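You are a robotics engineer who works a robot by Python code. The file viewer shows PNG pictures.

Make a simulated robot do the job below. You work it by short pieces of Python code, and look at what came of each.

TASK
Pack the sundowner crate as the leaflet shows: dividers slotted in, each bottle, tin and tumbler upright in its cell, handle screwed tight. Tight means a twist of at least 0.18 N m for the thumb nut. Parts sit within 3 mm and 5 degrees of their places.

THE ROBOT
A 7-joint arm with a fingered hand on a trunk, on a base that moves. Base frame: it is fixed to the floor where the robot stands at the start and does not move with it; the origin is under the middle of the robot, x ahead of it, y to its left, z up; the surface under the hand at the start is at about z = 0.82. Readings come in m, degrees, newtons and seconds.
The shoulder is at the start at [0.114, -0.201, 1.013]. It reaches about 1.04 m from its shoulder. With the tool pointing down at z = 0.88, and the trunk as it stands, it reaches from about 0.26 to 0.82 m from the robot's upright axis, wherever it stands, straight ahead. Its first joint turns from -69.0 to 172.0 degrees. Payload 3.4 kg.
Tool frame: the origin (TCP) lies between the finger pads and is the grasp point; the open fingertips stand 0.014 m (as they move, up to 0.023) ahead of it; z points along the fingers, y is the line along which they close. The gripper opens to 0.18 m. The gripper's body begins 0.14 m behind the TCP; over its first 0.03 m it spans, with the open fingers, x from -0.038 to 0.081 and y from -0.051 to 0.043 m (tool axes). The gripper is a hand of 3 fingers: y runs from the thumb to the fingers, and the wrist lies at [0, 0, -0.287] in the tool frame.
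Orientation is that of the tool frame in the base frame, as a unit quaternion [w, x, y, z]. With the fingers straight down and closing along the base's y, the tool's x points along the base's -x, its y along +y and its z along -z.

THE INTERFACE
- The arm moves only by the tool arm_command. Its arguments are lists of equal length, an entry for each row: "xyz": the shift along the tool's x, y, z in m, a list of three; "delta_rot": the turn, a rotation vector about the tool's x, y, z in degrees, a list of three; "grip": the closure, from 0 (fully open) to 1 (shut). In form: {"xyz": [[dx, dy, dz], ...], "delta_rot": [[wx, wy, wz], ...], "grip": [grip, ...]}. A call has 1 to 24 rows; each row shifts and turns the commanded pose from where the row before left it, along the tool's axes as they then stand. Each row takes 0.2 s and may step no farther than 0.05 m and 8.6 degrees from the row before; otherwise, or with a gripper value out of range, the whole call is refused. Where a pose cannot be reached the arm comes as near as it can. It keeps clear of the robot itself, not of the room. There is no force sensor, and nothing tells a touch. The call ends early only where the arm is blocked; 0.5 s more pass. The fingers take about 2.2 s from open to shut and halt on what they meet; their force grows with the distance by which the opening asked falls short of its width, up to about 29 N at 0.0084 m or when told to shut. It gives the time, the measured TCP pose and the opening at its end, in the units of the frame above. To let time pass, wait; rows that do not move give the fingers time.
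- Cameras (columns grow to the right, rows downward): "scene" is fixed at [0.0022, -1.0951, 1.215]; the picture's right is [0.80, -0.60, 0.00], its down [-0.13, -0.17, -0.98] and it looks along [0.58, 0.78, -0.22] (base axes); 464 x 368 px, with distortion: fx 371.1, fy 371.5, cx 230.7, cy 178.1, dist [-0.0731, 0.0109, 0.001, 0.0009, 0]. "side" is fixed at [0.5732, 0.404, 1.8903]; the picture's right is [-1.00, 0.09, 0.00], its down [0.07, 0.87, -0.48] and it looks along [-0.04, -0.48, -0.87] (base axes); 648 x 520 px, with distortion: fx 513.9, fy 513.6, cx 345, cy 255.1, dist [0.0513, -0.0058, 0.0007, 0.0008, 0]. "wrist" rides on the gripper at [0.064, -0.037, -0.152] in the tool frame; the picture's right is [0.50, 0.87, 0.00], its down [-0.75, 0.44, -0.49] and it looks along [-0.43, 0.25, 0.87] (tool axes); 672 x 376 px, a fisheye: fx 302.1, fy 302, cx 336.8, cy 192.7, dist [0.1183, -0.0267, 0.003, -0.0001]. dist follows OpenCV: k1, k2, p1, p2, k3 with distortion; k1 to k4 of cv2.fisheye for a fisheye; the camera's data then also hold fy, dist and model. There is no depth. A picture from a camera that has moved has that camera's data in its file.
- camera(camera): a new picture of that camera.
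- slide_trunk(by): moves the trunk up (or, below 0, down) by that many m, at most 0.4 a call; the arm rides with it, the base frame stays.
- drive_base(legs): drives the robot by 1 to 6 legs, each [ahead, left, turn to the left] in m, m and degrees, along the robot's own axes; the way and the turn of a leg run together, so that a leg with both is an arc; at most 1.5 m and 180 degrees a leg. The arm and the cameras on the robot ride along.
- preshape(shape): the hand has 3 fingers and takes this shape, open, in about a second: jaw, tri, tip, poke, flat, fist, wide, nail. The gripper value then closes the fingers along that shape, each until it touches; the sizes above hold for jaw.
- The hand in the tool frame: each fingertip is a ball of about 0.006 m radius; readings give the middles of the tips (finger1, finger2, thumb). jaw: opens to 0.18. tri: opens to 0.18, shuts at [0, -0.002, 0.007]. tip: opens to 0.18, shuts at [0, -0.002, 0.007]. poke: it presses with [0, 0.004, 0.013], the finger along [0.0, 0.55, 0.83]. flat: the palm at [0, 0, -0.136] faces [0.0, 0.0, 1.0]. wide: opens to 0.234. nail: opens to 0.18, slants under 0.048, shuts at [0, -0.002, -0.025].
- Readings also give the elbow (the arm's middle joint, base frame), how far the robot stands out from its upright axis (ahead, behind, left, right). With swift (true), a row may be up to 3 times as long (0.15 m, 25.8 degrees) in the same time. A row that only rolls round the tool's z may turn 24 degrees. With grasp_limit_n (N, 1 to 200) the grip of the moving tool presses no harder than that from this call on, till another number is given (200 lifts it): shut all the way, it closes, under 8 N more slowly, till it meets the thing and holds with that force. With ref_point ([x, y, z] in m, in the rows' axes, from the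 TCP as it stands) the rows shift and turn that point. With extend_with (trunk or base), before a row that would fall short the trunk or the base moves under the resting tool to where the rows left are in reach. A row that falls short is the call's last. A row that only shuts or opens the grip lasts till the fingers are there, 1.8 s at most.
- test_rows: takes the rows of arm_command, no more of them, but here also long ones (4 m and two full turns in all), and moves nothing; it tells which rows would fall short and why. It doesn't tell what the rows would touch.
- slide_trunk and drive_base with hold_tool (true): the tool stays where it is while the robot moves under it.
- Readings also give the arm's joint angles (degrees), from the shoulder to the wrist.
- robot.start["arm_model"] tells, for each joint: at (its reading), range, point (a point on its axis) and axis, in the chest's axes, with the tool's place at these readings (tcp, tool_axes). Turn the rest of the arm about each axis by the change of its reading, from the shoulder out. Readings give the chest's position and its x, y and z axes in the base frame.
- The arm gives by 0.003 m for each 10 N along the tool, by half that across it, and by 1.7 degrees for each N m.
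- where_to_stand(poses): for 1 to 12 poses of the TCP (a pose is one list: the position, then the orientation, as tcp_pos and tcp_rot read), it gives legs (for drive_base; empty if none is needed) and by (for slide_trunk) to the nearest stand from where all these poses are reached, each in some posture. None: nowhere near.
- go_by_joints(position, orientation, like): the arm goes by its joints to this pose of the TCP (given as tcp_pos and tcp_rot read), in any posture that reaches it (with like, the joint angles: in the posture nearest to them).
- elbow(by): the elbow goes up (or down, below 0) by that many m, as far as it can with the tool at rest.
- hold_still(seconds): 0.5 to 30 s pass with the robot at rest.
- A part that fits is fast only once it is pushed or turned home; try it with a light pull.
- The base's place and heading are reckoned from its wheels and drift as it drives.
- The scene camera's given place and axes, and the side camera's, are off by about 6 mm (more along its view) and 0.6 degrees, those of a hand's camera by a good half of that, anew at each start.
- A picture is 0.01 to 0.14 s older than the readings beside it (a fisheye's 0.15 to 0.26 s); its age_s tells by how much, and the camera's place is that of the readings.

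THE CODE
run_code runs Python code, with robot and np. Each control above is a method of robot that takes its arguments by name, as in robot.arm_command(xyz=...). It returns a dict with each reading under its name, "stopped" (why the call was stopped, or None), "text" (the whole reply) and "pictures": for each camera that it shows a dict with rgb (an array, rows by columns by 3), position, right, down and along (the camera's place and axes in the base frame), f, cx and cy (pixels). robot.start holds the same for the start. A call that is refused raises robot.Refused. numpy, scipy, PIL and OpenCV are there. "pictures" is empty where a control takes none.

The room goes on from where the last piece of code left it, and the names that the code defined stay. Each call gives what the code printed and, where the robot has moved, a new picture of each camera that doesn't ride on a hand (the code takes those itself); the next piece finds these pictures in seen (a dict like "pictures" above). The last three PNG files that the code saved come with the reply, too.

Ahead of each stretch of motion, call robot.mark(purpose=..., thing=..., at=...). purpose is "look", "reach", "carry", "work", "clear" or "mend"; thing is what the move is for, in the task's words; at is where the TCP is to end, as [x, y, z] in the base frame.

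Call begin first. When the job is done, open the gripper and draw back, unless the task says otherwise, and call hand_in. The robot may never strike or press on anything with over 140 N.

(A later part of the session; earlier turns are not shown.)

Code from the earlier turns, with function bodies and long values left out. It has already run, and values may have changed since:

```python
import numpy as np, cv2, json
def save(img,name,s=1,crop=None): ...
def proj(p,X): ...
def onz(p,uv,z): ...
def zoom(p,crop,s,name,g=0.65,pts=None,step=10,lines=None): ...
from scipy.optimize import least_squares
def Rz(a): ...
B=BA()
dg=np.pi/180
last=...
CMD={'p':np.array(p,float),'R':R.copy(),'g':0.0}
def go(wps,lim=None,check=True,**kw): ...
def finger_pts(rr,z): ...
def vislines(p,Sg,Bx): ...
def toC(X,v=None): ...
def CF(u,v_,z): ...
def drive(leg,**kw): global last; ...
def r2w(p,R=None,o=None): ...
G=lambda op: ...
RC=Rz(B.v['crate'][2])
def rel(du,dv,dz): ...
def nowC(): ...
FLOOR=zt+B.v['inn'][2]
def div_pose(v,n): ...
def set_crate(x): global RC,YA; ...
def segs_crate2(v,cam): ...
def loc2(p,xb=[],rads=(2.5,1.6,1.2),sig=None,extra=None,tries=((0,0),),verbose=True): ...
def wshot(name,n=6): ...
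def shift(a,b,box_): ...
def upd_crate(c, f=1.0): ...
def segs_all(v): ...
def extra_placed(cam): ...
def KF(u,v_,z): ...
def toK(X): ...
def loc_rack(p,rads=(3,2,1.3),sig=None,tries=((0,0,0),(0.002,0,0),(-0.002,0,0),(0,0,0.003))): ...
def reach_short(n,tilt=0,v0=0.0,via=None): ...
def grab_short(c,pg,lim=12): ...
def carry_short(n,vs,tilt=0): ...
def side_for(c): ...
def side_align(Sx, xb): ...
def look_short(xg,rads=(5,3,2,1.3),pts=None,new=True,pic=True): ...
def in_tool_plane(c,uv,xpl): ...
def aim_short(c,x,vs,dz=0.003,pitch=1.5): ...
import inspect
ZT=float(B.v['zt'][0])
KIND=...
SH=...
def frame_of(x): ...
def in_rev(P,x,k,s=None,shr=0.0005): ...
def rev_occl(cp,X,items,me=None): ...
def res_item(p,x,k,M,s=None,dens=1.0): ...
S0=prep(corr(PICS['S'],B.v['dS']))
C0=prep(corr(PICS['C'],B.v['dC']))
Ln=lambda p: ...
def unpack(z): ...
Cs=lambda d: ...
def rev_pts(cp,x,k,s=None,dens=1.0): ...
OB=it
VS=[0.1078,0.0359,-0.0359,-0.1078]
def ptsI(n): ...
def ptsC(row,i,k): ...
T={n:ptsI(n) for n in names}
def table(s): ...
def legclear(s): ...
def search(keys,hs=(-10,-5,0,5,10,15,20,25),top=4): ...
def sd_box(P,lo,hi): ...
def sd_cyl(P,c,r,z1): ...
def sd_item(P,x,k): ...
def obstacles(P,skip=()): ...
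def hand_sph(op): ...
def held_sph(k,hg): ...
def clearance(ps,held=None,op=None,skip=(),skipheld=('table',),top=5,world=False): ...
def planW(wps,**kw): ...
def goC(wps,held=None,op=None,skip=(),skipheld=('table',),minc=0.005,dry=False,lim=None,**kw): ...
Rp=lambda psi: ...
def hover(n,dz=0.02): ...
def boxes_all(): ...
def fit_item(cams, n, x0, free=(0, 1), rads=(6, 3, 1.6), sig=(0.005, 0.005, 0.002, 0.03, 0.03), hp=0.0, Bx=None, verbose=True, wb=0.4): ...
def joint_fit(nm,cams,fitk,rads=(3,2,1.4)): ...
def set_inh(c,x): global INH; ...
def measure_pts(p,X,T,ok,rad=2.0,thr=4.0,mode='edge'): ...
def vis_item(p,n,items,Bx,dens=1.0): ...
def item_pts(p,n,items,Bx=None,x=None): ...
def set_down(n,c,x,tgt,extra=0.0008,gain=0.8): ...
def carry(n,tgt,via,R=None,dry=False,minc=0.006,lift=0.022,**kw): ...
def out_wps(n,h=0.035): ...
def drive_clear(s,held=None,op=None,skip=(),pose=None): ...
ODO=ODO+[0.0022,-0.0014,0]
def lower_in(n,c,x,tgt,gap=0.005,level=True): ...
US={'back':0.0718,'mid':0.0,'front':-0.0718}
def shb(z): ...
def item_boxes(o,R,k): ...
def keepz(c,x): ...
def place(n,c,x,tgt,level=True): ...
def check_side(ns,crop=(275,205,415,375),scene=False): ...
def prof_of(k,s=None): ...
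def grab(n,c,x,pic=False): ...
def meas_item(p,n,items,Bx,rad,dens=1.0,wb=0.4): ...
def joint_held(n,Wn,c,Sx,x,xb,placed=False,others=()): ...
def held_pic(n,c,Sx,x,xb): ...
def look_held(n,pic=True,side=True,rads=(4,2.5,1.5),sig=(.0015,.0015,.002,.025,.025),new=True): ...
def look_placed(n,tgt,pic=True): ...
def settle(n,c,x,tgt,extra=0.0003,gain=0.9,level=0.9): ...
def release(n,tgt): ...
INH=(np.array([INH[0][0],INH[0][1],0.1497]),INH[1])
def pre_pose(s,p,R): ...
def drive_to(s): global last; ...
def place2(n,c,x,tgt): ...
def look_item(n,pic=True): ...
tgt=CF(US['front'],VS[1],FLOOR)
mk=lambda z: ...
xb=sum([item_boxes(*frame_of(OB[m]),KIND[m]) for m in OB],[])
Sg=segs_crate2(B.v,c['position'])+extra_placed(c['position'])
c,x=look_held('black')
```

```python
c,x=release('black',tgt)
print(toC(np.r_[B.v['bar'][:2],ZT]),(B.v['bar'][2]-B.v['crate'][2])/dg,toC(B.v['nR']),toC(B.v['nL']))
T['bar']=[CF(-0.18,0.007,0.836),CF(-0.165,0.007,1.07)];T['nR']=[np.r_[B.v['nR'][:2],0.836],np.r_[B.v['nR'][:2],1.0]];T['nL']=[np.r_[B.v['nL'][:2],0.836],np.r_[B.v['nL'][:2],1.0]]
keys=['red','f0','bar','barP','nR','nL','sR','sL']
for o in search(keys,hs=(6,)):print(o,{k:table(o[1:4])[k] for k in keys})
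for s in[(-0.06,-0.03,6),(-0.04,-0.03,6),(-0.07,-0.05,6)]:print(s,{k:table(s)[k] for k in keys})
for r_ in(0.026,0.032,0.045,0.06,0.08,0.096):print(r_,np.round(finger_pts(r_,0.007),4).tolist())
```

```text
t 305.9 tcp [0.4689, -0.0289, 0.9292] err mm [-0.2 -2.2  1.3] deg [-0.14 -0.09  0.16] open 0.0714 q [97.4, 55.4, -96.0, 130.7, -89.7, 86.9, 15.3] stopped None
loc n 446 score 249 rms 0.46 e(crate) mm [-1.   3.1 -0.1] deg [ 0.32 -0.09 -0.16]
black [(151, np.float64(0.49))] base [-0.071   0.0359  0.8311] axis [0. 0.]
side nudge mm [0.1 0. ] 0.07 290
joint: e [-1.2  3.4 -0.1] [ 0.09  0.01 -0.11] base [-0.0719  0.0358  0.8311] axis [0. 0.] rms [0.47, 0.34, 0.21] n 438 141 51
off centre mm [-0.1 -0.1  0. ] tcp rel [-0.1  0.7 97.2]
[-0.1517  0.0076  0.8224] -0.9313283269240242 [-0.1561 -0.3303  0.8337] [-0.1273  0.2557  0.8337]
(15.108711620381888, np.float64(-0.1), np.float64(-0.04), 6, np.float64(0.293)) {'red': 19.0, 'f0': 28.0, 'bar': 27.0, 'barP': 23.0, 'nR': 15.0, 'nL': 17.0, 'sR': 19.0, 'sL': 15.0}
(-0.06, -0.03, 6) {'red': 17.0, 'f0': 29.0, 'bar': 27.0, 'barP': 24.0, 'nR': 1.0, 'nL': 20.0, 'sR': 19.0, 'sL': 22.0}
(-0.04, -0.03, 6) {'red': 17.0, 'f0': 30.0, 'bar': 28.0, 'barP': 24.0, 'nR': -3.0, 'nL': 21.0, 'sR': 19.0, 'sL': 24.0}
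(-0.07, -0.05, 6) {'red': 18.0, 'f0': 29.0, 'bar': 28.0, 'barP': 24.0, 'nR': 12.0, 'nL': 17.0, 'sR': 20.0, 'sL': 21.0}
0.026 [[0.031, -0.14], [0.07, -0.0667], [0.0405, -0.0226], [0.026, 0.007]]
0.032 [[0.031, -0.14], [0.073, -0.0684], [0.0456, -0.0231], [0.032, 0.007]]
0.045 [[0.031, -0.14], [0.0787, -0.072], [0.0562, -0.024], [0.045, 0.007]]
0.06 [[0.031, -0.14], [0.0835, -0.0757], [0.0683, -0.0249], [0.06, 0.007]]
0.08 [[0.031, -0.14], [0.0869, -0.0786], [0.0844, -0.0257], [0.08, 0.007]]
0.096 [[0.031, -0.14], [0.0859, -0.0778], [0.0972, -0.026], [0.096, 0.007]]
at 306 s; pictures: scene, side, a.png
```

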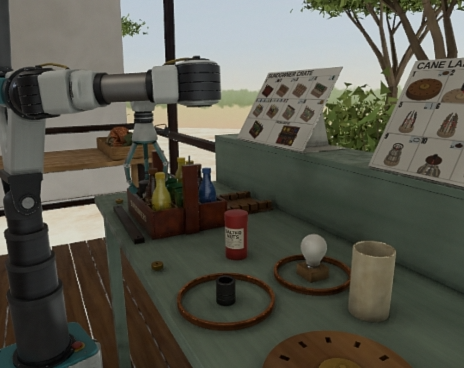

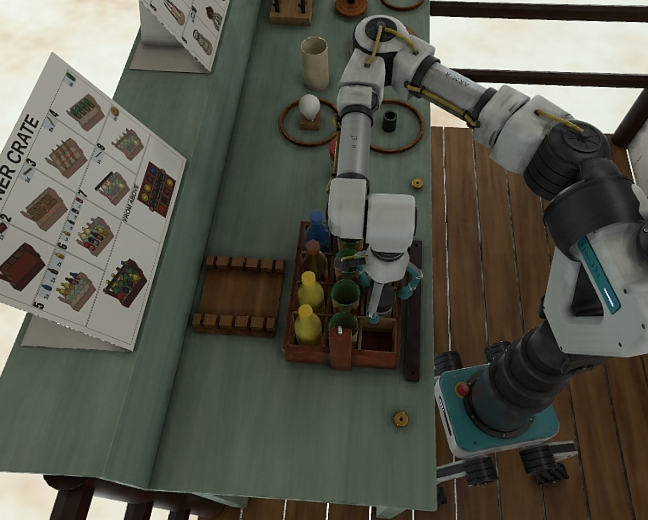

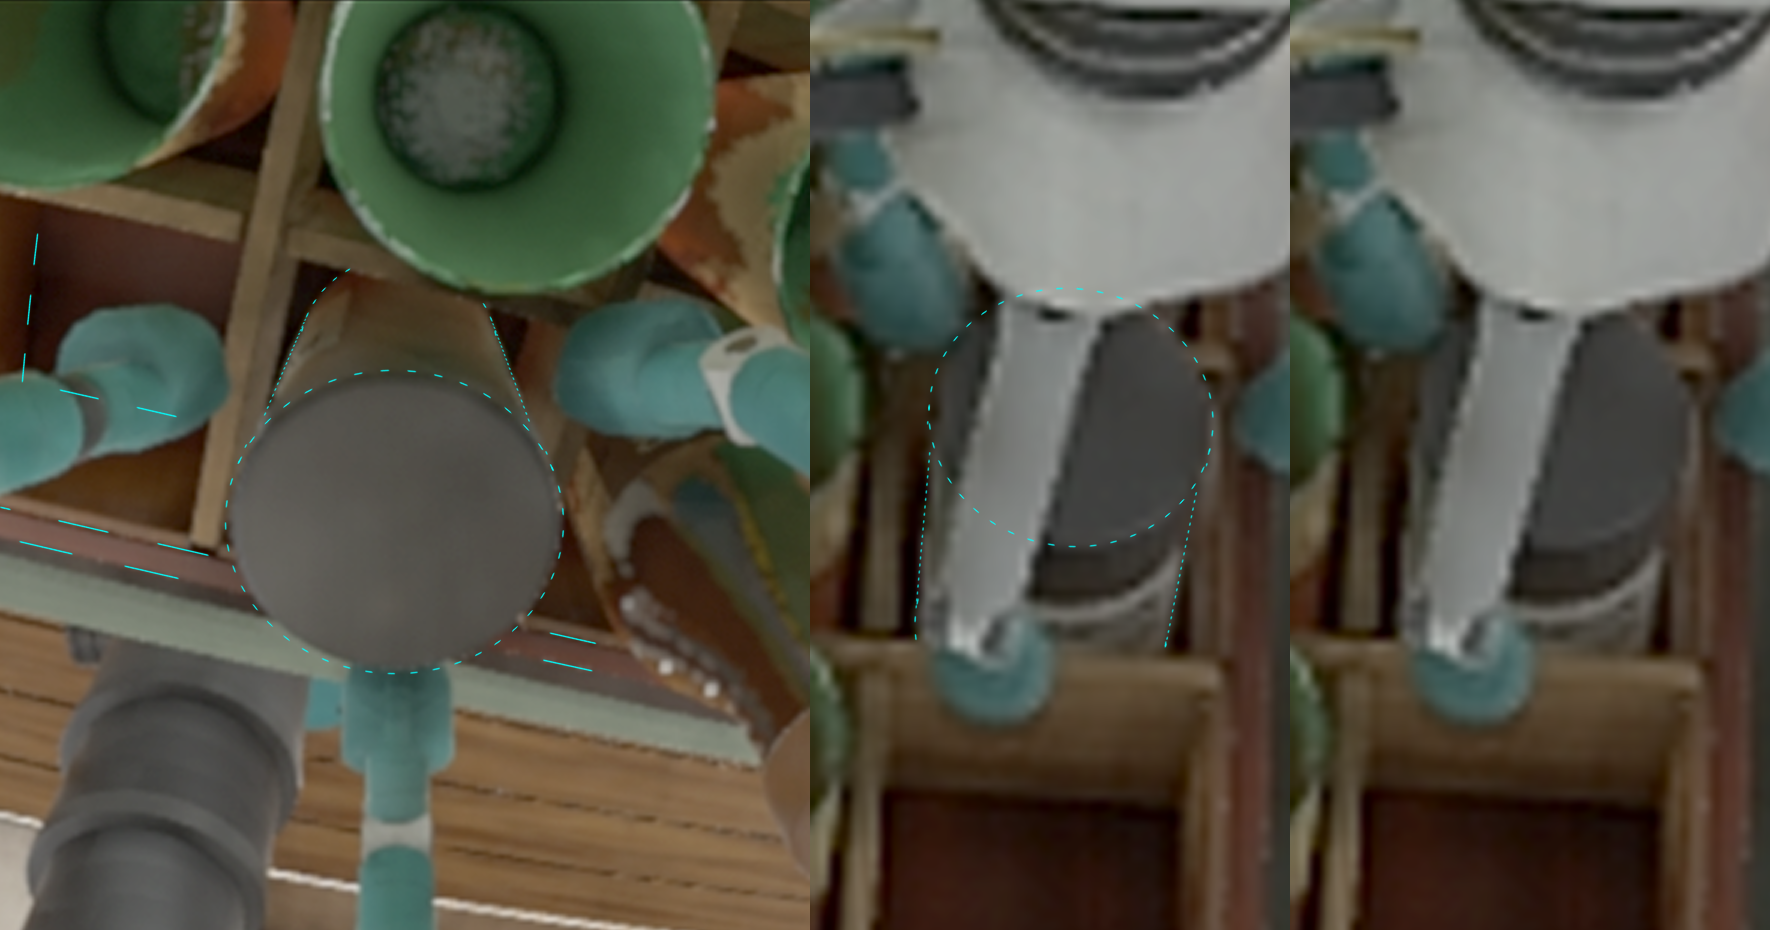

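```python
sB=(-0.09,-0.04,6.1)
robot.mark(purpose='reach',thing='tin',at=[float(a) for a in np.r_[OB['red'][:2],0.92]])
k_=nowC()
goC([(CF(k_[0],k_[1],k_[2]+0.04),None,None,0.012),(CF(k_[0]+0.002,k_[1]+0.002,1.03),None,None,0.03),(CF(-0.05,0.0,1.08),None,G(0.076),0.03)],vstart=0.005,minc=0.002)
o=np.array(last['robot x, y, heading']);d=Rz(-o[2]*dg)@(np.r_[sB[:2],0]-np.r_[o[:2],0]);print(d)
r=drive([d[0],d[1],0],hold_tool=True);print(r['text'][:300])
```

```text
9 rows; clearance mm: [('hand-black', 6, 'row0'), ('hand-tLn', 14, 'row0'), ('hand-tRn', 16, 'row0'), ('hand-brL', 17, 'row0'), ('hand-crate', 18, 'row0')]
t 308.3 tcp [0.4822, -0.0666, 1.0813] err mm [-1.3 -1.7  1.3] deg [ 0.09 -0.14  0.27] open 0.0753 q [107.3, 60.4, -84.0, 124.9, -73.1, 101.3, 6.7] stopped None
[-0.2147 -0.1057  0.    ]
base [-0.0866 -0.0411  6.1   ]
t 313.7 tcp [0.485, -0.0635, 1.0805] err mm [1.5 1.4 0.5] deg [-0.02 -0.11  0.27] open 0.0753 q [103.7, 31.7, -87.0, 82.0, -82.0, 100.2, -8.6] stopped None
time: 313.7
tcp_pos: [0.485, -0.0635, 1.0805]
tcp_rot: [0.0, 0.978, -0.208, 0.001]
opening: 0.0753
shape: jaw
fingertips: [[0.038, 0.0221, 0.0075], [-0.0383, 0.0227, 0.0086], [0.0001, -0.0431, 0.0073]]
joint angles: [103.7, 31.7, -87.0, 82.0, -82.0, 100.2, -8.6]
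elbow: [0.3213, -0.3723, 1.3053]
trun
at 314 s; pictures: scene, side
```

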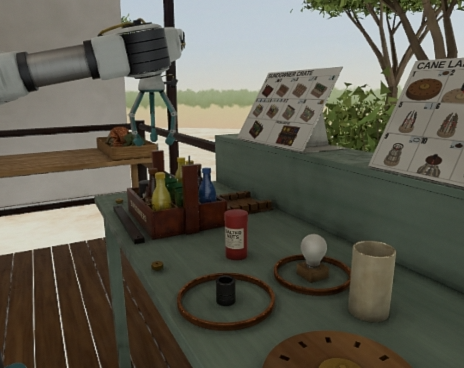

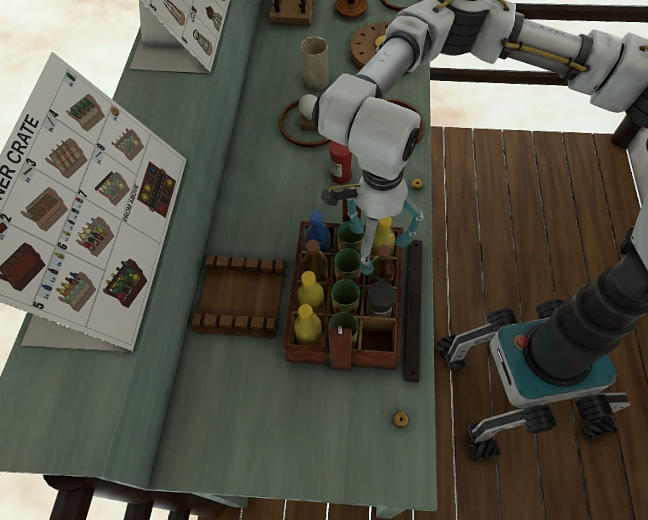

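```python
CMD['p']=CMD['p']+[0.0018,0.0022,0]
Wn=wshot('W18');xb=sum([item_boxes(OB[m][:3],RC,KIND[m]) for m in OB],[])
c=loc2(Wn,xb,tries=[(a,b) for a in(-.004,0,.004) for b in(-.004,0,.004,.008)],extra=extra_placed,sig=(.004,.004,.001,.12*dg,.12*dg,.4*dg))
Sg=segs_crate2(B.v,c['position'])+extra_placed(c['position']);zoom(c,(60,0,600,376),2.5,'a.png',step=0,lines=vislines(c,Sg,boxes_all()+xb))
e=c['e'][:3]-(np.array(last['tcp_pos'])-Wn['tcp'])*0.5;print('reckoning error',e*1e3,c['e'][5]/dg)
if np.hypot(*e[:2])<0.008:
    ODO=ODO+[e[0],e[1],0];ETYP=np.zeros(3)
    goC([(CF(-0.02,-0.15,1.085),),(CF(0.03,-0.3,1.06),Rp(-105)),(hover('red',0.05),),(hover('red'),None,None,0.014)],vstart=0.01,minc=0.008)
    c,x=look_item('red')
```

```text
loc n 523 score 312 rms 0.41 e(crate) mm [-4.5  0.1 -0.4] deg [-0.1  -0.36 -0.27]
reckoning error [-4.657   0.9694 -0.5583] -0.27395787803313176
14 rows; clearance mm: [('hand-stud', 19, 'row6'), ('hand-red', 24, 'row13'), ('hand-post', 43, 'row6'), ('hand-brL', 73, 'row1'), ('hand-yL', 75, 'row2')]
t 317.1 tcp [0.5229, -0.4264, 0.9682] err mm [ 1.6 -2.4  1.8] deg [-0.02 -0.11  0.27] open 0.0753 q [96.2, 66.3, -90.2, 76.4, -89.8, 93.2, -49.7] stopped None
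red [(152, np.float64(0.46))] base [ 0.0393 -0.3524  0.8224] axis [0. 0.]
shift from earlier estimate mm [-1.2 -4.3  0. ] tcp rel mm [  2.7   1.5 144.7]
at 317 s; pictures: scene, side, a.png, b.png
```

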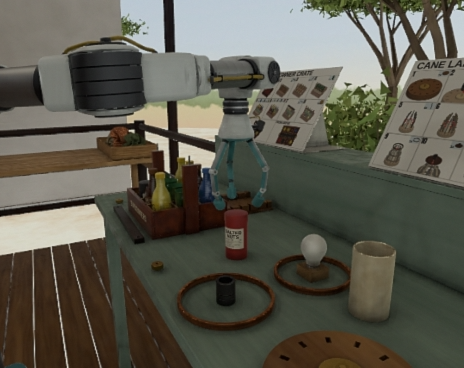

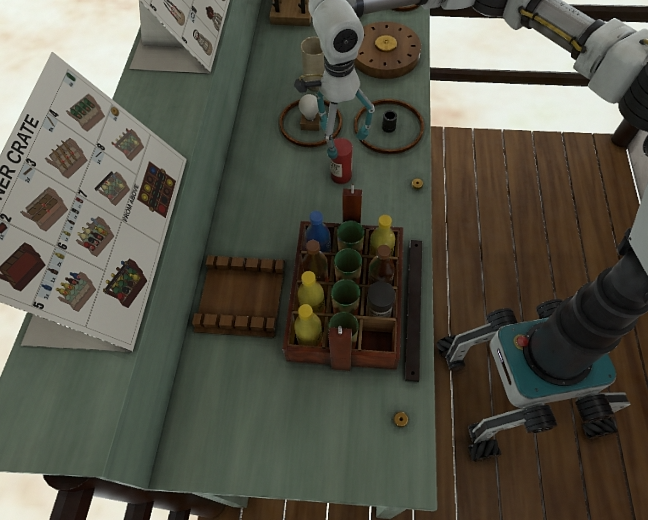

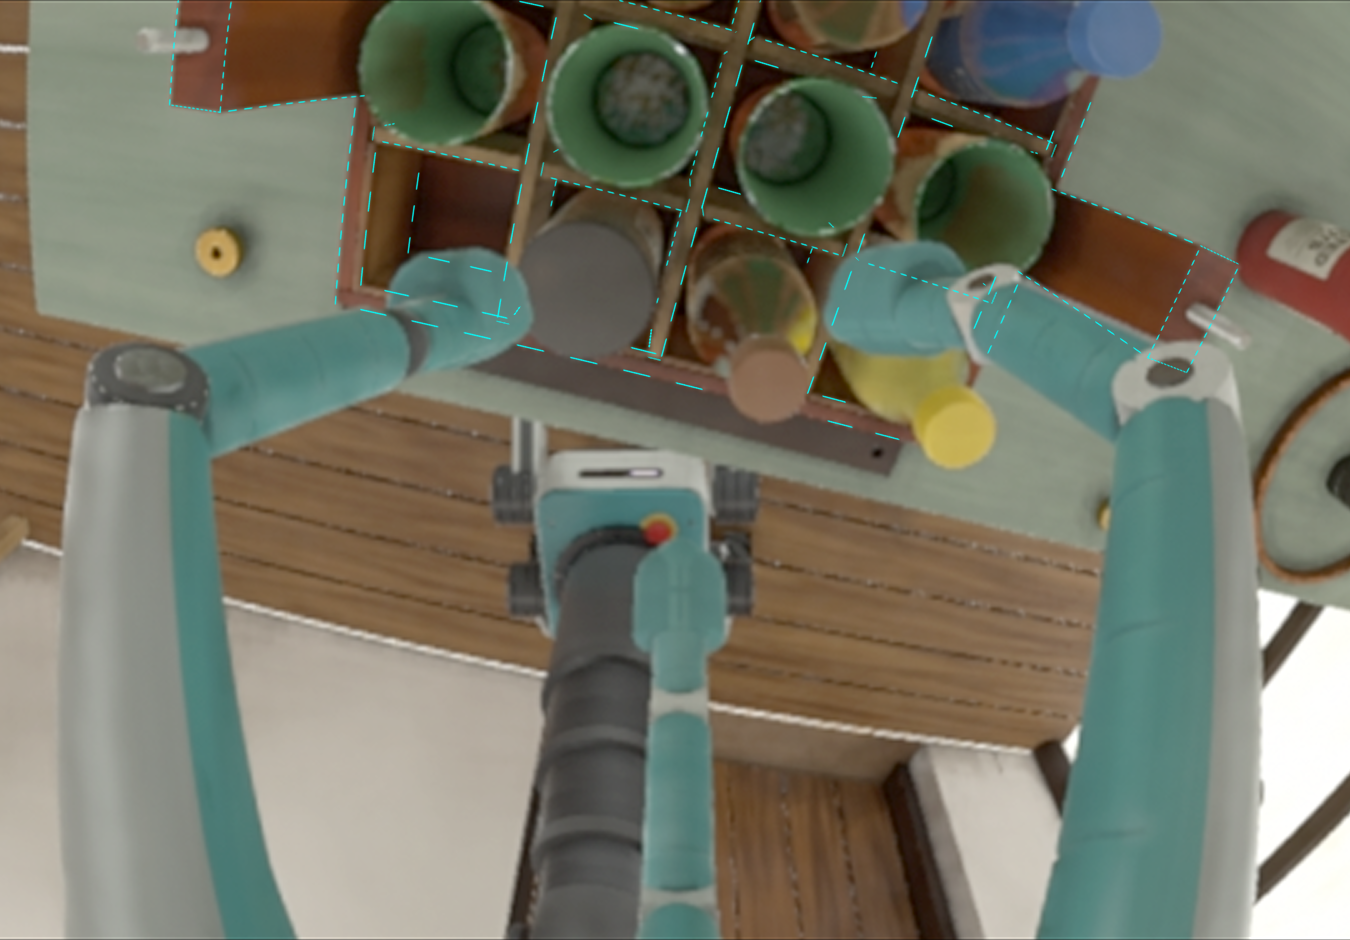

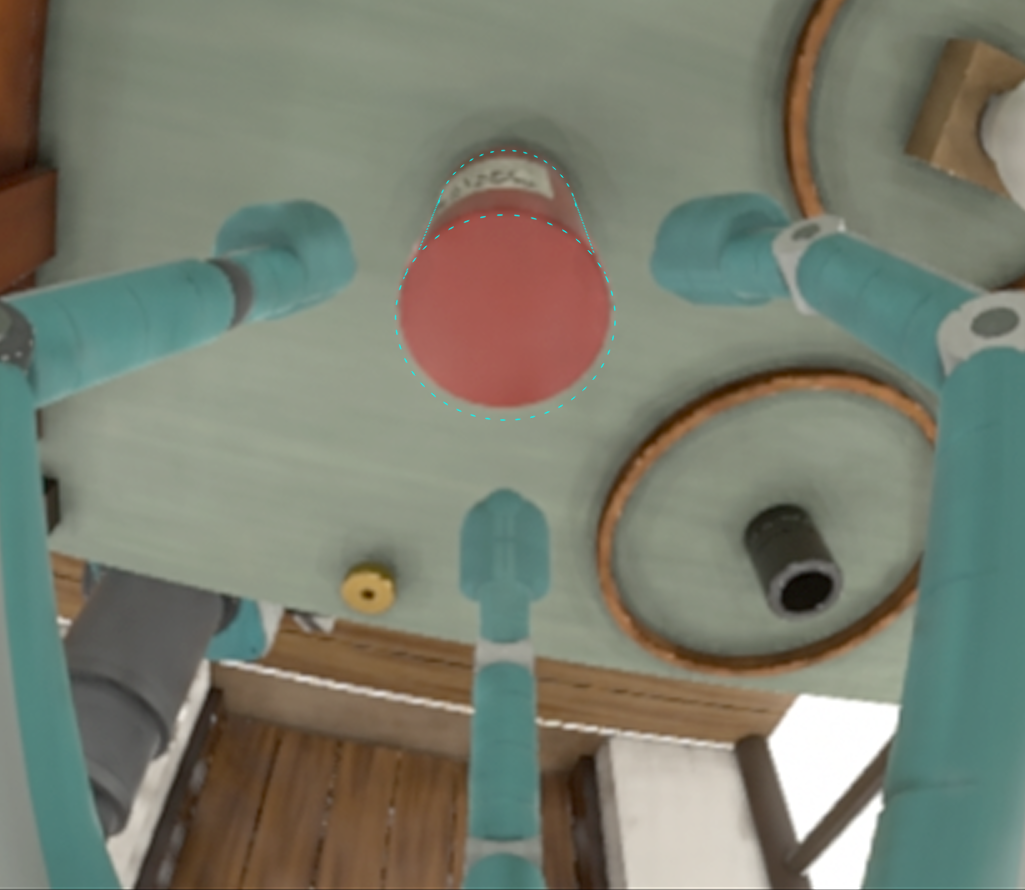

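```python
X=onz(c,(130+505.5/2.5,20+309/2.5),ZT+0.110);x0=np.r_[X[:2],ZT-0.002,0,0];print(toC(X))
x=fit_item([c],'red',x0,free=(0,1,2),rads=(3,2,1.5),sig=(.003,.003,.004,1,1),hp=0.1,wb=0.8);print('tcp rel mm',(RC.T@(c['tcp']-x[:3])*1e3).round(1))
a=zoom(c,(275,65,390,195),7,'b.png',step=0,lines=item_pts(c,'red',OB,None,x));b=zoom(c,(275,65,390,195),7,'b.png',step=0);save(np.hstack([a,b]),'b.png')
```

```text
[ 0.0425 -0.3519  0.9324]
red [(207, np.float64(0.36))] base [ 0.0392 -0.3523  0.8149] axis [0. 0.]
tcp rel mm [  2.8   1.4 152.2]
at 317 s; pictures: b.png
```

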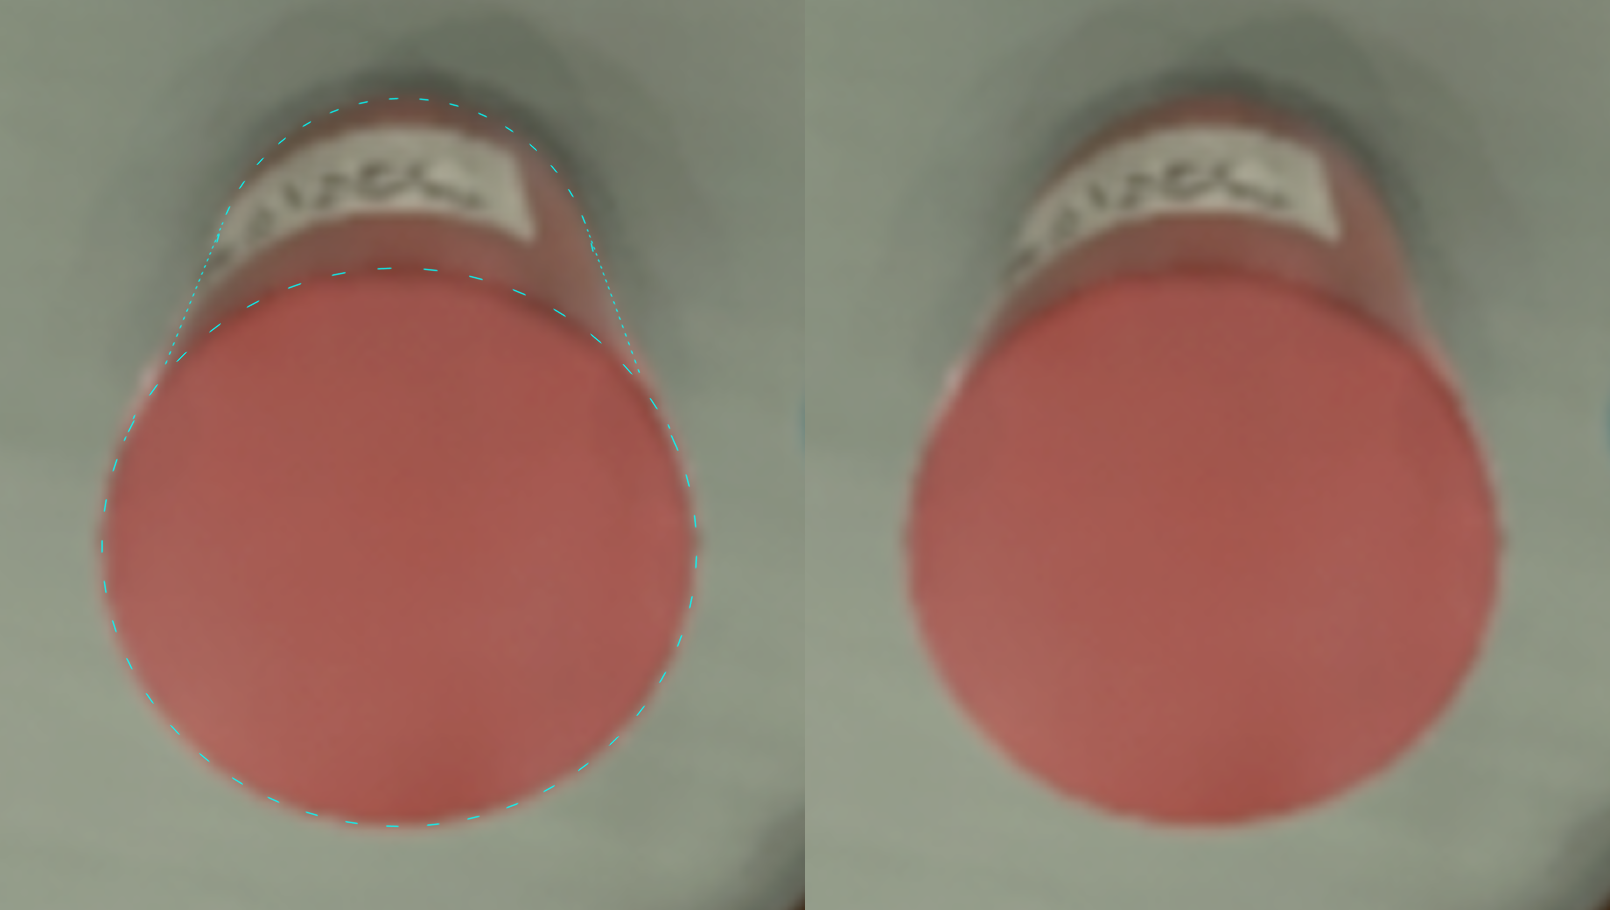

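```python
import inspect
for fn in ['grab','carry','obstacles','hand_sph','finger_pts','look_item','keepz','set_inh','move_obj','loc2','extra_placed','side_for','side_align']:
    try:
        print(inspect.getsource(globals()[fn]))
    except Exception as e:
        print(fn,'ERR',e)
print(toC(x[:3]), toC(c['tcp']), nowC(), {k:toC(OB[k][:3]).round(4) for k in OB})
```

```text
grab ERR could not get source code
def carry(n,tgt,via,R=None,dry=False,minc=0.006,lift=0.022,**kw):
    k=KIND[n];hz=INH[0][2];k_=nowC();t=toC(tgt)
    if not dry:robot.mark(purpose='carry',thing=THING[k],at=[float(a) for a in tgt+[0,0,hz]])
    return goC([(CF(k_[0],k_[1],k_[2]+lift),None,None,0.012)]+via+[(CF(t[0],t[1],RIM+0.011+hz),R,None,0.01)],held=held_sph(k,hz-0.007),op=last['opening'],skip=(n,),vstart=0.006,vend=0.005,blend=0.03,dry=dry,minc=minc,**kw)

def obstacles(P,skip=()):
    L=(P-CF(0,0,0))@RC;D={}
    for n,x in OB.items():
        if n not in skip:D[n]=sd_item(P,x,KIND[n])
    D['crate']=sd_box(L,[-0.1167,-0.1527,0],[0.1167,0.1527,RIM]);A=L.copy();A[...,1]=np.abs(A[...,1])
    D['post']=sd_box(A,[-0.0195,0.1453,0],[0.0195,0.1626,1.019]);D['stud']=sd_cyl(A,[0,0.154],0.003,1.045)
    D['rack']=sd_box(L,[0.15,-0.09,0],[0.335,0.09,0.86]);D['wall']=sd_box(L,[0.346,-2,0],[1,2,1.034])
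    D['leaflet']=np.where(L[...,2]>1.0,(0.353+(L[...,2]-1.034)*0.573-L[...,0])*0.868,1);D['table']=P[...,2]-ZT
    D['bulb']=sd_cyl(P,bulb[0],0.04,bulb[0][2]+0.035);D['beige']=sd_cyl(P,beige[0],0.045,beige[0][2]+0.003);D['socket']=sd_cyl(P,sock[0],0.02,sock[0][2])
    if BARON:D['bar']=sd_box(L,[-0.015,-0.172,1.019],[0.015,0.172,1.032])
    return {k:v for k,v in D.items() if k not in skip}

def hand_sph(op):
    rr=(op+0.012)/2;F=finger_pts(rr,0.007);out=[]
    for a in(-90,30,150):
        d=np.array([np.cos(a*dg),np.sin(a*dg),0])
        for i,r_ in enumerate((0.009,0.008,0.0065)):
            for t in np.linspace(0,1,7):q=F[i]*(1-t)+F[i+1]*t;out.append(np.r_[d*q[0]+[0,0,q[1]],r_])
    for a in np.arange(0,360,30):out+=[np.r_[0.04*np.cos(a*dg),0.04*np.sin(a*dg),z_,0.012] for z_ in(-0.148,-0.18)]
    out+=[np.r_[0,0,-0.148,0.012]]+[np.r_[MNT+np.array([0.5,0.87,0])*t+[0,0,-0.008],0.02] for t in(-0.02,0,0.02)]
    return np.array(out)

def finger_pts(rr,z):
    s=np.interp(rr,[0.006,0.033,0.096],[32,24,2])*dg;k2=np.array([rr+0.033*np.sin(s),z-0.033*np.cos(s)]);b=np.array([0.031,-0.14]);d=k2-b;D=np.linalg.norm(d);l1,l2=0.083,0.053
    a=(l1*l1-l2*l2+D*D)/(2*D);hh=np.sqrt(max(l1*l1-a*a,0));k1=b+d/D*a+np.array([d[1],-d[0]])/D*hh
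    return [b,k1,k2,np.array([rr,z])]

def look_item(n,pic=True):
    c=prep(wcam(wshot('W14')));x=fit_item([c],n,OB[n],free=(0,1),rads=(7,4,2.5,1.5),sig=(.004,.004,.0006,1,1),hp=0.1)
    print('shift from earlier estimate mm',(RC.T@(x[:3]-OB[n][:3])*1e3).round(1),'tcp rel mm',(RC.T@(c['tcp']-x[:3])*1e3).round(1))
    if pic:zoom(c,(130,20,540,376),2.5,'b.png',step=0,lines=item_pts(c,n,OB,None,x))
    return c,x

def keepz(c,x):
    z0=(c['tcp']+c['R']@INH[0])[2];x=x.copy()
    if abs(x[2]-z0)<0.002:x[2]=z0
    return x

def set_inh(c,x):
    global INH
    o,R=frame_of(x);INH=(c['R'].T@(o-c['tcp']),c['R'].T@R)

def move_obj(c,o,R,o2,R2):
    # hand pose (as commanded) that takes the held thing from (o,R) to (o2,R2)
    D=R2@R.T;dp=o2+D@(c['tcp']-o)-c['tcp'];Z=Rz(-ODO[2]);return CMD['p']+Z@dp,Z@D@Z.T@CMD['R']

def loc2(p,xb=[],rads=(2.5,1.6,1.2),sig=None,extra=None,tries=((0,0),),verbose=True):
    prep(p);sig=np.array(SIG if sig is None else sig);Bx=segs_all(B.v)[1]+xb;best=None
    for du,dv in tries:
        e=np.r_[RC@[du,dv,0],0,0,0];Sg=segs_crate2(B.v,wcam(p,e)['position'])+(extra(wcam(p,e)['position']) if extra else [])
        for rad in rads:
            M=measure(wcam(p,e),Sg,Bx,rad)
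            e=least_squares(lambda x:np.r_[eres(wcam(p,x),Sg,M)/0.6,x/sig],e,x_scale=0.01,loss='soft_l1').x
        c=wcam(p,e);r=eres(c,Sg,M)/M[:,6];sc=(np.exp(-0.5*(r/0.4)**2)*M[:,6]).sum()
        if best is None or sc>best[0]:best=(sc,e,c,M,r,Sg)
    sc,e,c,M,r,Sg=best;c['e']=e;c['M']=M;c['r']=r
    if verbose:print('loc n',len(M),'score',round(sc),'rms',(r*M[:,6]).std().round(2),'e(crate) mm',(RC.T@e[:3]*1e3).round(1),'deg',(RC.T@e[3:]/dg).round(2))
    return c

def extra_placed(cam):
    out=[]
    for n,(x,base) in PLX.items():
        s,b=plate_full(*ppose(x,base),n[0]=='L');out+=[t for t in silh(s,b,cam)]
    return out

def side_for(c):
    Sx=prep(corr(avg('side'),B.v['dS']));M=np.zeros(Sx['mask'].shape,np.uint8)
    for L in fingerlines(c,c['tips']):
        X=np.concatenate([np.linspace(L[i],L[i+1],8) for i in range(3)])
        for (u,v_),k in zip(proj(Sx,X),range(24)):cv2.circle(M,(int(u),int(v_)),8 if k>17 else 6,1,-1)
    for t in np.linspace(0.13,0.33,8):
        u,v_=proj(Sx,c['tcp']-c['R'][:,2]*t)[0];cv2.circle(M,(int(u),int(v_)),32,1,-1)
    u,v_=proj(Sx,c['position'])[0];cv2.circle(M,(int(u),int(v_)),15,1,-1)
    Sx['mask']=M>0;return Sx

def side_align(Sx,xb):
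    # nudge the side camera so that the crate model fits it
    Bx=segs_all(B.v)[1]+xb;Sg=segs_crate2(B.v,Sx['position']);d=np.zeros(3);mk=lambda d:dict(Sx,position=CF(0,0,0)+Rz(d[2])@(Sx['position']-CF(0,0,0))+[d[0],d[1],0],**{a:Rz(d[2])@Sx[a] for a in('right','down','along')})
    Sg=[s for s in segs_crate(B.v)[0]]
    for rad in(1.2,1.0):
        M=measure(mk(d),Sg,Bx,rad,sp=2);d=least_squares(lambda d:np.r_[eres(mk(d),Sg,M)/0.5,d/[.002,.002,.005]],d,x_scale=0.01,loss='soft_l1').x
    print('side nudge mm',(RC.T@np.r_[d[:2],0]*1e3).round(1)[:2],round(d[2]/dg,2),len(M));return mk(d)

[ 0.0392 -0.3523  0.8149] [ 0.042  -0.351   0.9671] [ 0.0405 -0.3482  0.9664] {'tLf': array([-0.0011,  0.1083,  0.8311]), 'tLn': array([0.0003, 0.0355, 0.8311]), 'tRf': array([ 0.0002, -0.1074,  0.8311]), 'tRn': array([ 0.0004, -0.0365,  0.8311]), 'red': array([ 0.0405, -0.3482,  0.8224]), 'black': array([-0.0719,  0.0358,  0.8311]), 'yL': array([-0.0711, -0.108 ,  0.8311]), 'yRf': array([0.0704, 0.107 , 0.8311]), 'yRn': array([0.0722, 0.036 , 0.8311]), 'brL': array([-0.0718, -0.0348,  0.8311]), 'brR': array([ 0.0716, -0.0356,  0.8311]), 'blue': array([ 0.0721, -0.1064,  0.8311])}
at 317 s; pictures: none, as the robot has not moved
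```

```python
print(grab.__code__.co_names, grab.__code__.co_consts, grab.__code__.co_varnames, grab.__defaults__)
c,x=look_item('red')
print(toC(x[:3]),toC(c['tcp']))
```

```text
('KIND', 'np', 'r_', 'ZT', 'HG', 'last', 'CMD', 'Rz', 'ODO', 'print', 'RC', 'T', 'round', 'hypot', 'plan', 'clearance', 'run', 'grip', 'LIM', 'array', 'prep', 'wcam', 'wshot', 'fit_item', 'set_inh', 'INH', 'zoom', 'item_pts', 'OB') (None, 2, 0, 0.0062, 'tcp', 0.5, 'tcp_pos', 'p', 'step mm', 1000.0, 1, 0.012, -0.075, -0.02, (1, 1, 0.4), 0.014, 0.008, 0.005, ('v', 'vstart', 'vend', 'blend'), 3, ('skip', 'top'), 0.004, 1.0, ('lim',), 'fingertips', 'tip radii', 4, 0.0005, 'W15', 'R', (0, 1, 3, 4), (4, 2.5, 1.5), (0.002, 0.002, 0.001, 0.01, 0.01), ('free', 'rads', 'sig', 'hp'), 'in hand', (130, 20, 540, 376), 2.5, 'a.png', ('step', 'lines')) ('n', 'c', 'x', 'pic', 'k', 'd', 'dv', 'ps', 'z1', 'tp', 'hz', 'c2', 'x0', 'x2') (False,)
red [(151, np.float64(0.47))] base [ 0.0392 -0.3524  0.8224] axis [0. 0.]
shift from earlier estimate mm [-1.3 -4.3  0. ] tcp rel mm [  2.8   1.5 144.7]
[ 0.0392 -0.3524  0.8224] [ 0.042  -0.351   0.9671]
at 317 s; pictures: b.png
```

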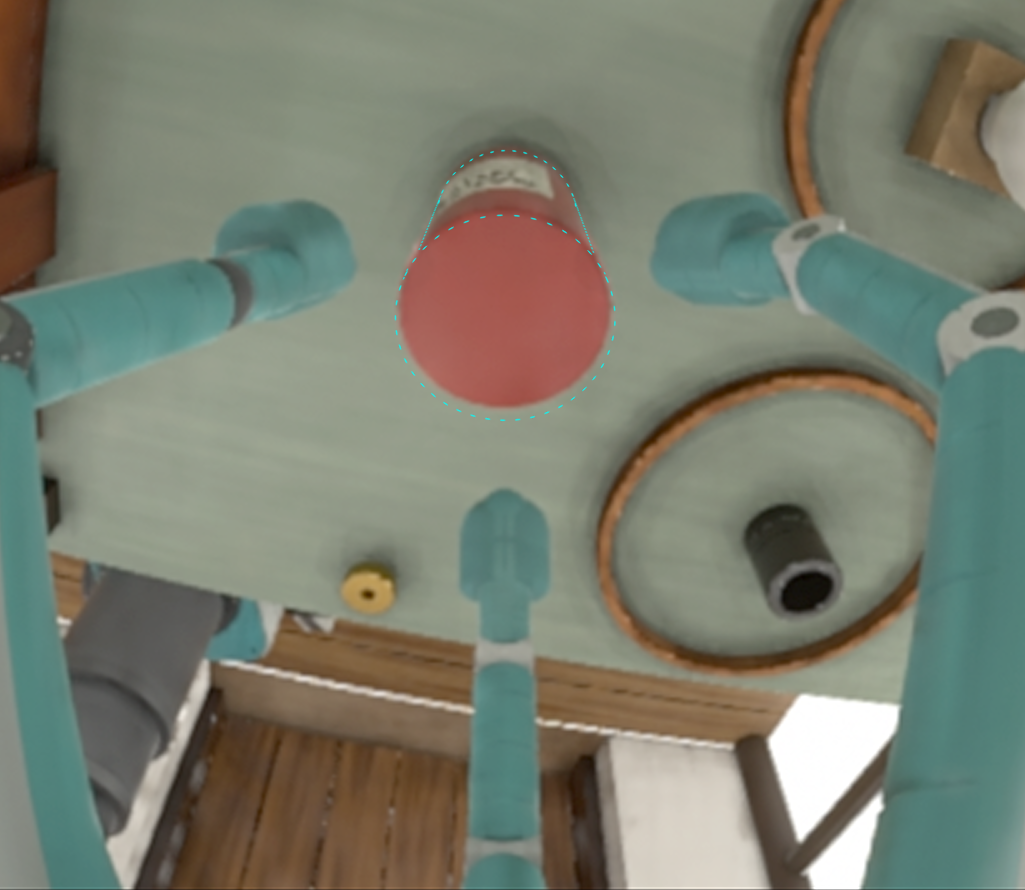

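```python
SHtin0=SH['tin'].copy()
Sx=side_for(c);Sx=side_align(Sx,sum([item_boxes(OB[m][:3],RC,KIND[m]) for m in OB],[]))
Bx=boxes_all()
def fit_dims(cams,n,x,idx=(0,1,2)):
    k=KIND[n];s0=SHtin0.copy();y=np.r_[x[:2],SH[k][list(idx)]]
    def mk(y):
        SH[k][list(idx)]=y[2:];return np.r_[y[:2],ZT,0,0]
    for rad in (6,3,2,1.5):
        xx=mk(y);it={**OB,n:xx};Ms=[meas_item(p,n,it,Bx,rad if p['model']=='fisheye' else rad*0.4+0.4,dens=2 if p['model']=='fisheye' else 1) for p in cams]
        F=lambda y:np.r_[np.concatenate([res_item(p,mk(y),k,M,dens=2 if p['model']=='fisheye' else 1) for p,M in zip(cams,Ms)])/0.6,(y[2:]-s0[list(idx)])/0.01]
        y=least_squares(F,y,x_scale=0.002,loss='soft_l1').x
    xx=mk(y);print([(len(M),res_item(p,xx,k,M,dens=2 if p['model']=='fisheye' else 1).std().round(2)) for p,M in zip(cams,Ms)],toC(xx[:3]).round(4),SH[k].round(4));return xx
for cams in ([c],[c,Sx],[c,Sx,S0,C0],[S0,C0]):
    SH['tin']=SHtin0.copy()
    try: xx=fit_dims(cams,'red',x)
    except Exception as e: print('err',e)
SH['tin']=SHtin0.copy()
xx=fit_dims([c,Sx],'red',x)
zoom(c,(230,50,440,220),4,'a.png',step=0,lines=item_pts(c,'red',OB,None,xx))
u,v=proj(Sx,xx[:3]+[0,0,.05])[0];zoom(Sx,(int(u-50),int(v-50),int(u+50),int(v+50)),8,'b.png',step=0,lines=item_pts(Sx,'red',OB,None,xx))
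u,v=proj(C0,xx[:3]+[0,0,.05])[0];zoom(C0,(int(u-50),int(v-50),int(u+50),int(v+50)),8,'c.png',step=0,lines=item_pts(C0,'red',OB,None,xx))
```

```text
side nudge mm [-0.1 -0.1] 0.02 450
[(197, np.float64(0.35))] [ 0.0356 -0.3533  0.8224] [0.0938 0.029  0.03   0.012 ]
[(210, np.float64(0.33)), (80, np.float64(0.34))] [ 0.0411 -0.3518  0.8224] [0.1089 0.0269 0.0278 0.012 ]
[(209, np.float64(0.35)), (84, np.float64(0.37)), (110, np.float64(0.36)), (104, np.float64(0.44))] [ 0.0406 -0.3519  0.8224] [0.1076 0.027  0.028  0.012 ]
[(111, np.float64(0.35)), (102, np.float64(0.24))] [ 0.0403 -0.3496  0.8224] [0.1075 0.0266 0.0283 0.012 ]
[(210, np.float64(0.33)), (80, np.float64(0.34))] [ 0.0411 -0.3518  0.8224] [0.1089 0.0269 0.0278 0.012 ]
at 317 s; pictures: a.png, b.png, c.png
```

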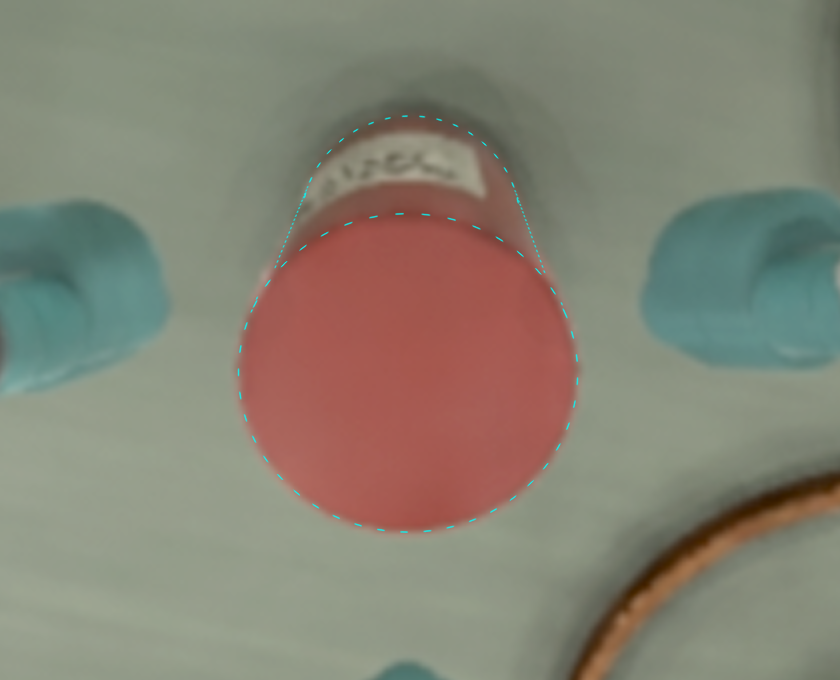

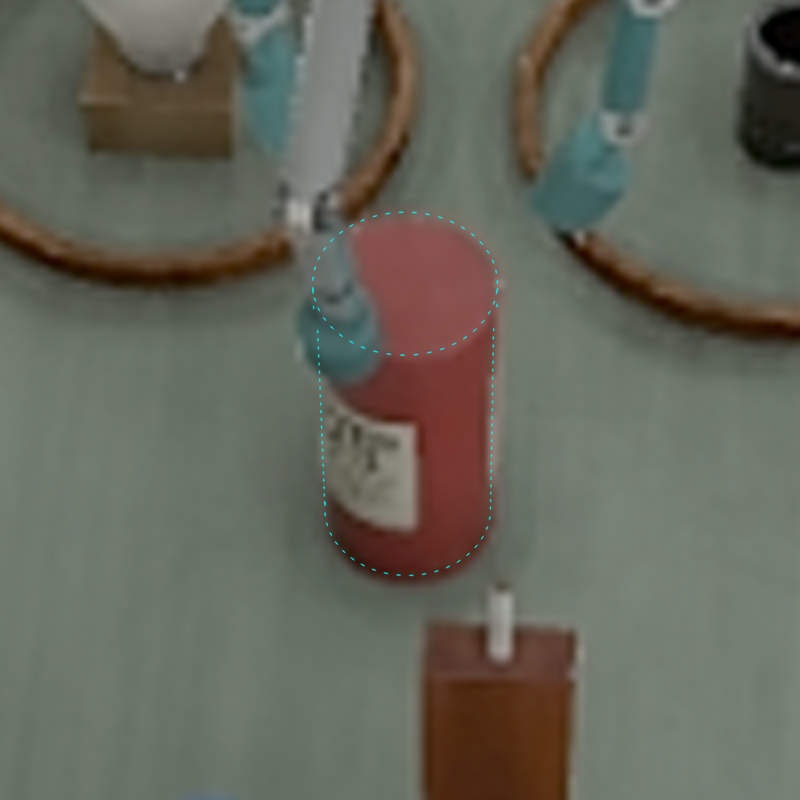

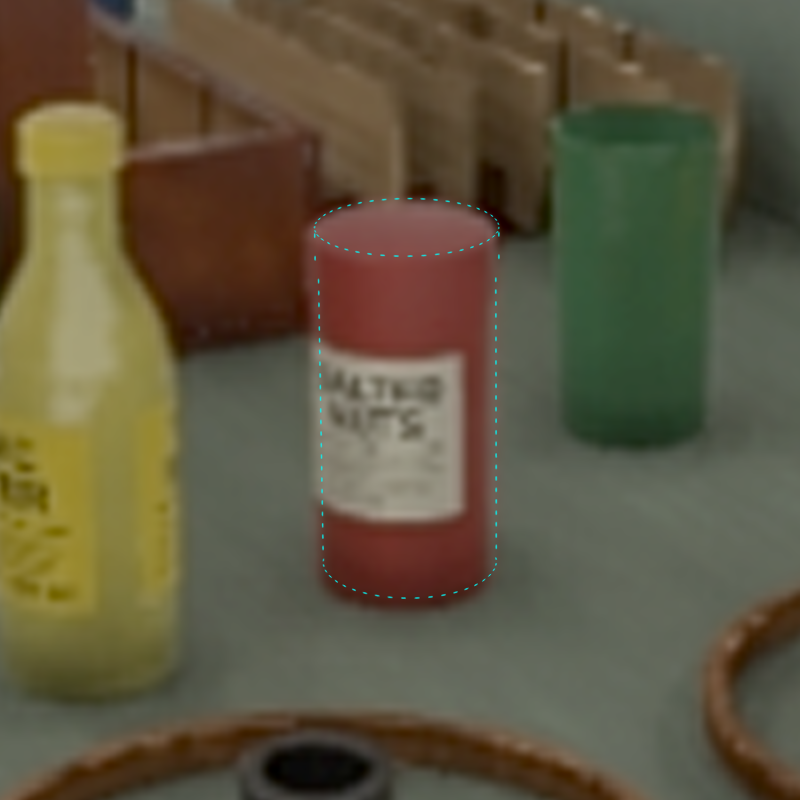

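```python
SH['tin']=np.array([0.1083,0.0272,0.0280,0.012]);x=np.r_[CF(0.0411,-0.3518,ZT),0,0];OB['red']=x.copy()
c,x=grab('red',c,x,True)
print(INH[0],last['opening'])
```

```text
step mm [ -0.9  -0.8 -47.7]
4 rows; clearance mm: [('hand-table', 83, 'row3'), ('hand-bulb', 101, 'row3'), ('hand-post', 109, 'row1')]
t 319.2 tcp [0.5221, -0.4275, 0.92] err mm [ 1.8 -2.8  1.3] deg [-0.02 -0.11  0.27] open 0.0753 q [92.9, 66.8, -90.8, 77.0, -90.3, 89.1, -49.6] stopped None
t 320.7 tcp [0.5222, -0.4274, 0.9201] err mm [ 1.9 -2.7  1.4] deg [-0.02 -0.11  0.27] open 0.0514 q [93.0, 66.8, -90.8, 77.0, -90.3, 89.1, -49.6] stopped None
tip radii [0.0314 0.0324 0.0326]
red [(138, np.float64(0.28))] base [ 0.0414 -0.3517  0.8232] axis [-0.01 -0.09]
in hand [-0.6 -0.1 97.7]
[-0.0006 -0.0001  0.0977] 0.0514
at 321 s; pictures: scene, side, a.png
```

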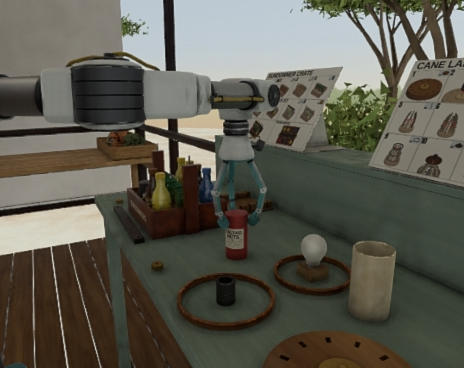

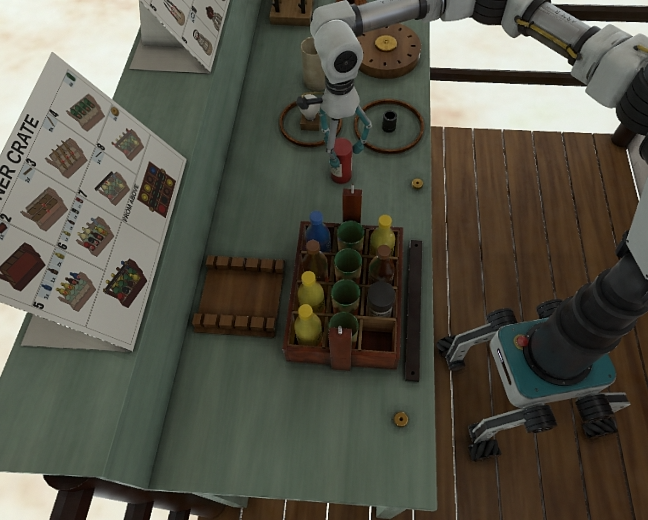

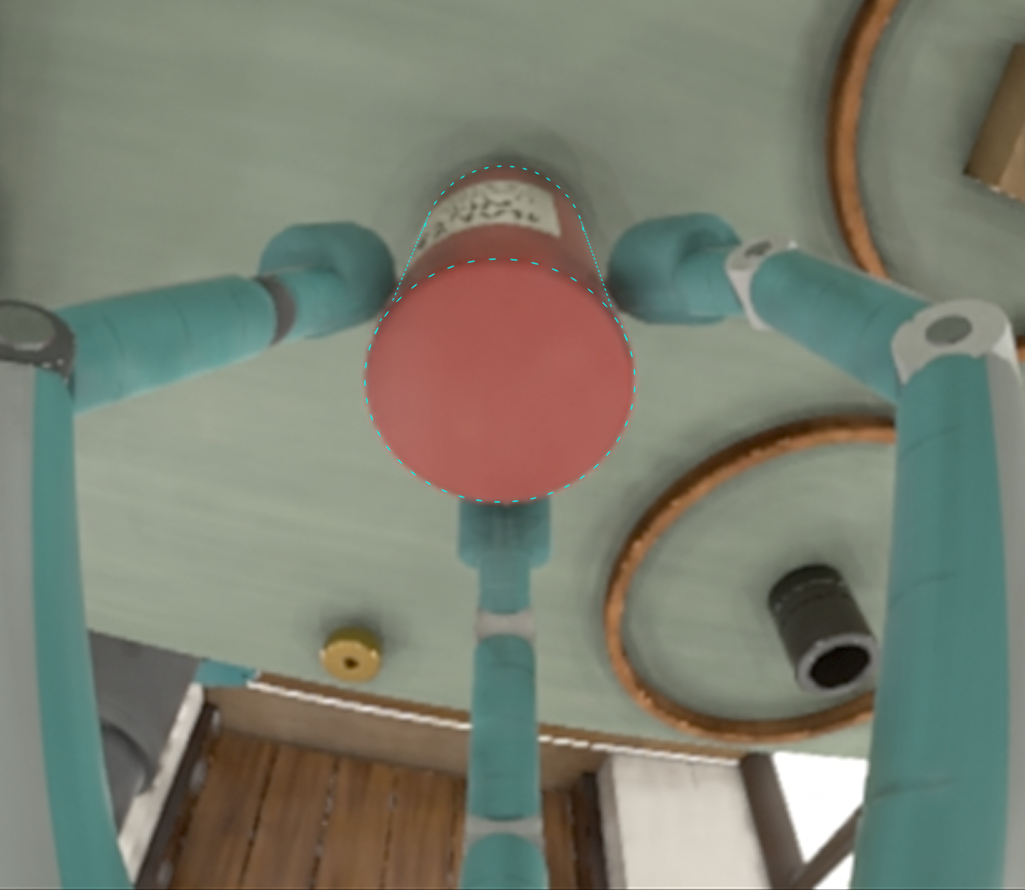

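```python
tgt=CF(US['front'],VS[0],FLOOR)
via=[(CF(-0.13,-0.215,1.025),None,None),(CF(-0.155,-0.06,1.035),None,None),(CF(-0.15,0.075,1.035),None,None),(CF(-0.0718,0.1078,1.035),None,None,0.025)]
ps=carry('red',tgt,via,dry=True)
print([toC(r2w(p[0])).round(3).tolist() for p in ps])
# final pose clearance
for psi in (-105,-90,-75,-120):
    print(psi,end=' ');clearance([(tgt+[0,0,0.0977],Rp(psi),G(0.072))]*2,None,0.072,skip=('red',),world=True)
```

```text
22 rows; clearance mm: [('load-crate', 11, 'row21'), ('load-black', 11, 'row17'), ('load-tLf', 14, 'row20'), ('load-yL', 22, 'row10'), ('load-brL', 30, 'row12')]
every row is in reach
fingertips at the last pose, as now bent (base frame): [[0.502, 0.016, 1.001], [0.45, 0.038, 1.001], [0.496, 0.071, 1.001]]
[[0.04, -0.349, 0.929], [0.037, -0.347, 0.94], [0.022, -0.335, 0.949], [-0.003, -0.315, 0.962], [-0.032, -0.293, 0.976], [-0.061, -0.27, 0.991], [-0.09, -0.247, 1.005], [-0.118, -0.223, 1.019], [-0.134, -0.188, 1.027], [-0.141, -0.15, 1.029], [-0.147, -0.111, 1.032], [-0.153, -0.071, 1.034], [-0.154, -0.032, 1.035], [-0.152, 0.008, 1.035], [-0.151, 0.047, 1.035], [-0.141, 0.074, 1.035], [-0.12, 0.087, 1.035], [-0.098, 0.097, 1.035], [-0.078, 0.105, 1.034], [-0.072, 0.108, 1.026], [-0.072, 0.108, 1.016], [-0.072, 0.108, 1.007]]
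-105 1 rows; clearance mm: [('hand-tLf', 14, 'row0'), ('hand-black', 17, 'row0'), ('hand-crate', 17, 'row0'), ('hand-tLn', 17, 'row0'), ('hand-stud', 24, 'row0')]
-90 1 rows; clearance mm: [('hand-tLf', 2, 'row0'), ('hand-crate', 17, 'row0'), ('hand-tLn', 20, 'row0'), ('hand-stud', 24, 'row0'), ('hand-black', 28, 'row0')]
-75 1 rows; clearance mm: [('hand-tLf', -7, 'row0'), ('hand-black', 16, 'row0'), ('hand-crate', 17, 'row0'), ('hand-stud', 24, 'row0'), ('hand-tLn', 28, 'row0')]
-120 1 rows; clearance mm: [('hand-black', 4, 'row0'), ('hand-post', 9, 'row0'), ('hand-crate', 17, 'row0'), ('hand-tLn', 20, 'row0'), ('hand-tLf', 25, 'row0')]
at 321 s; pictures: scene, side
```

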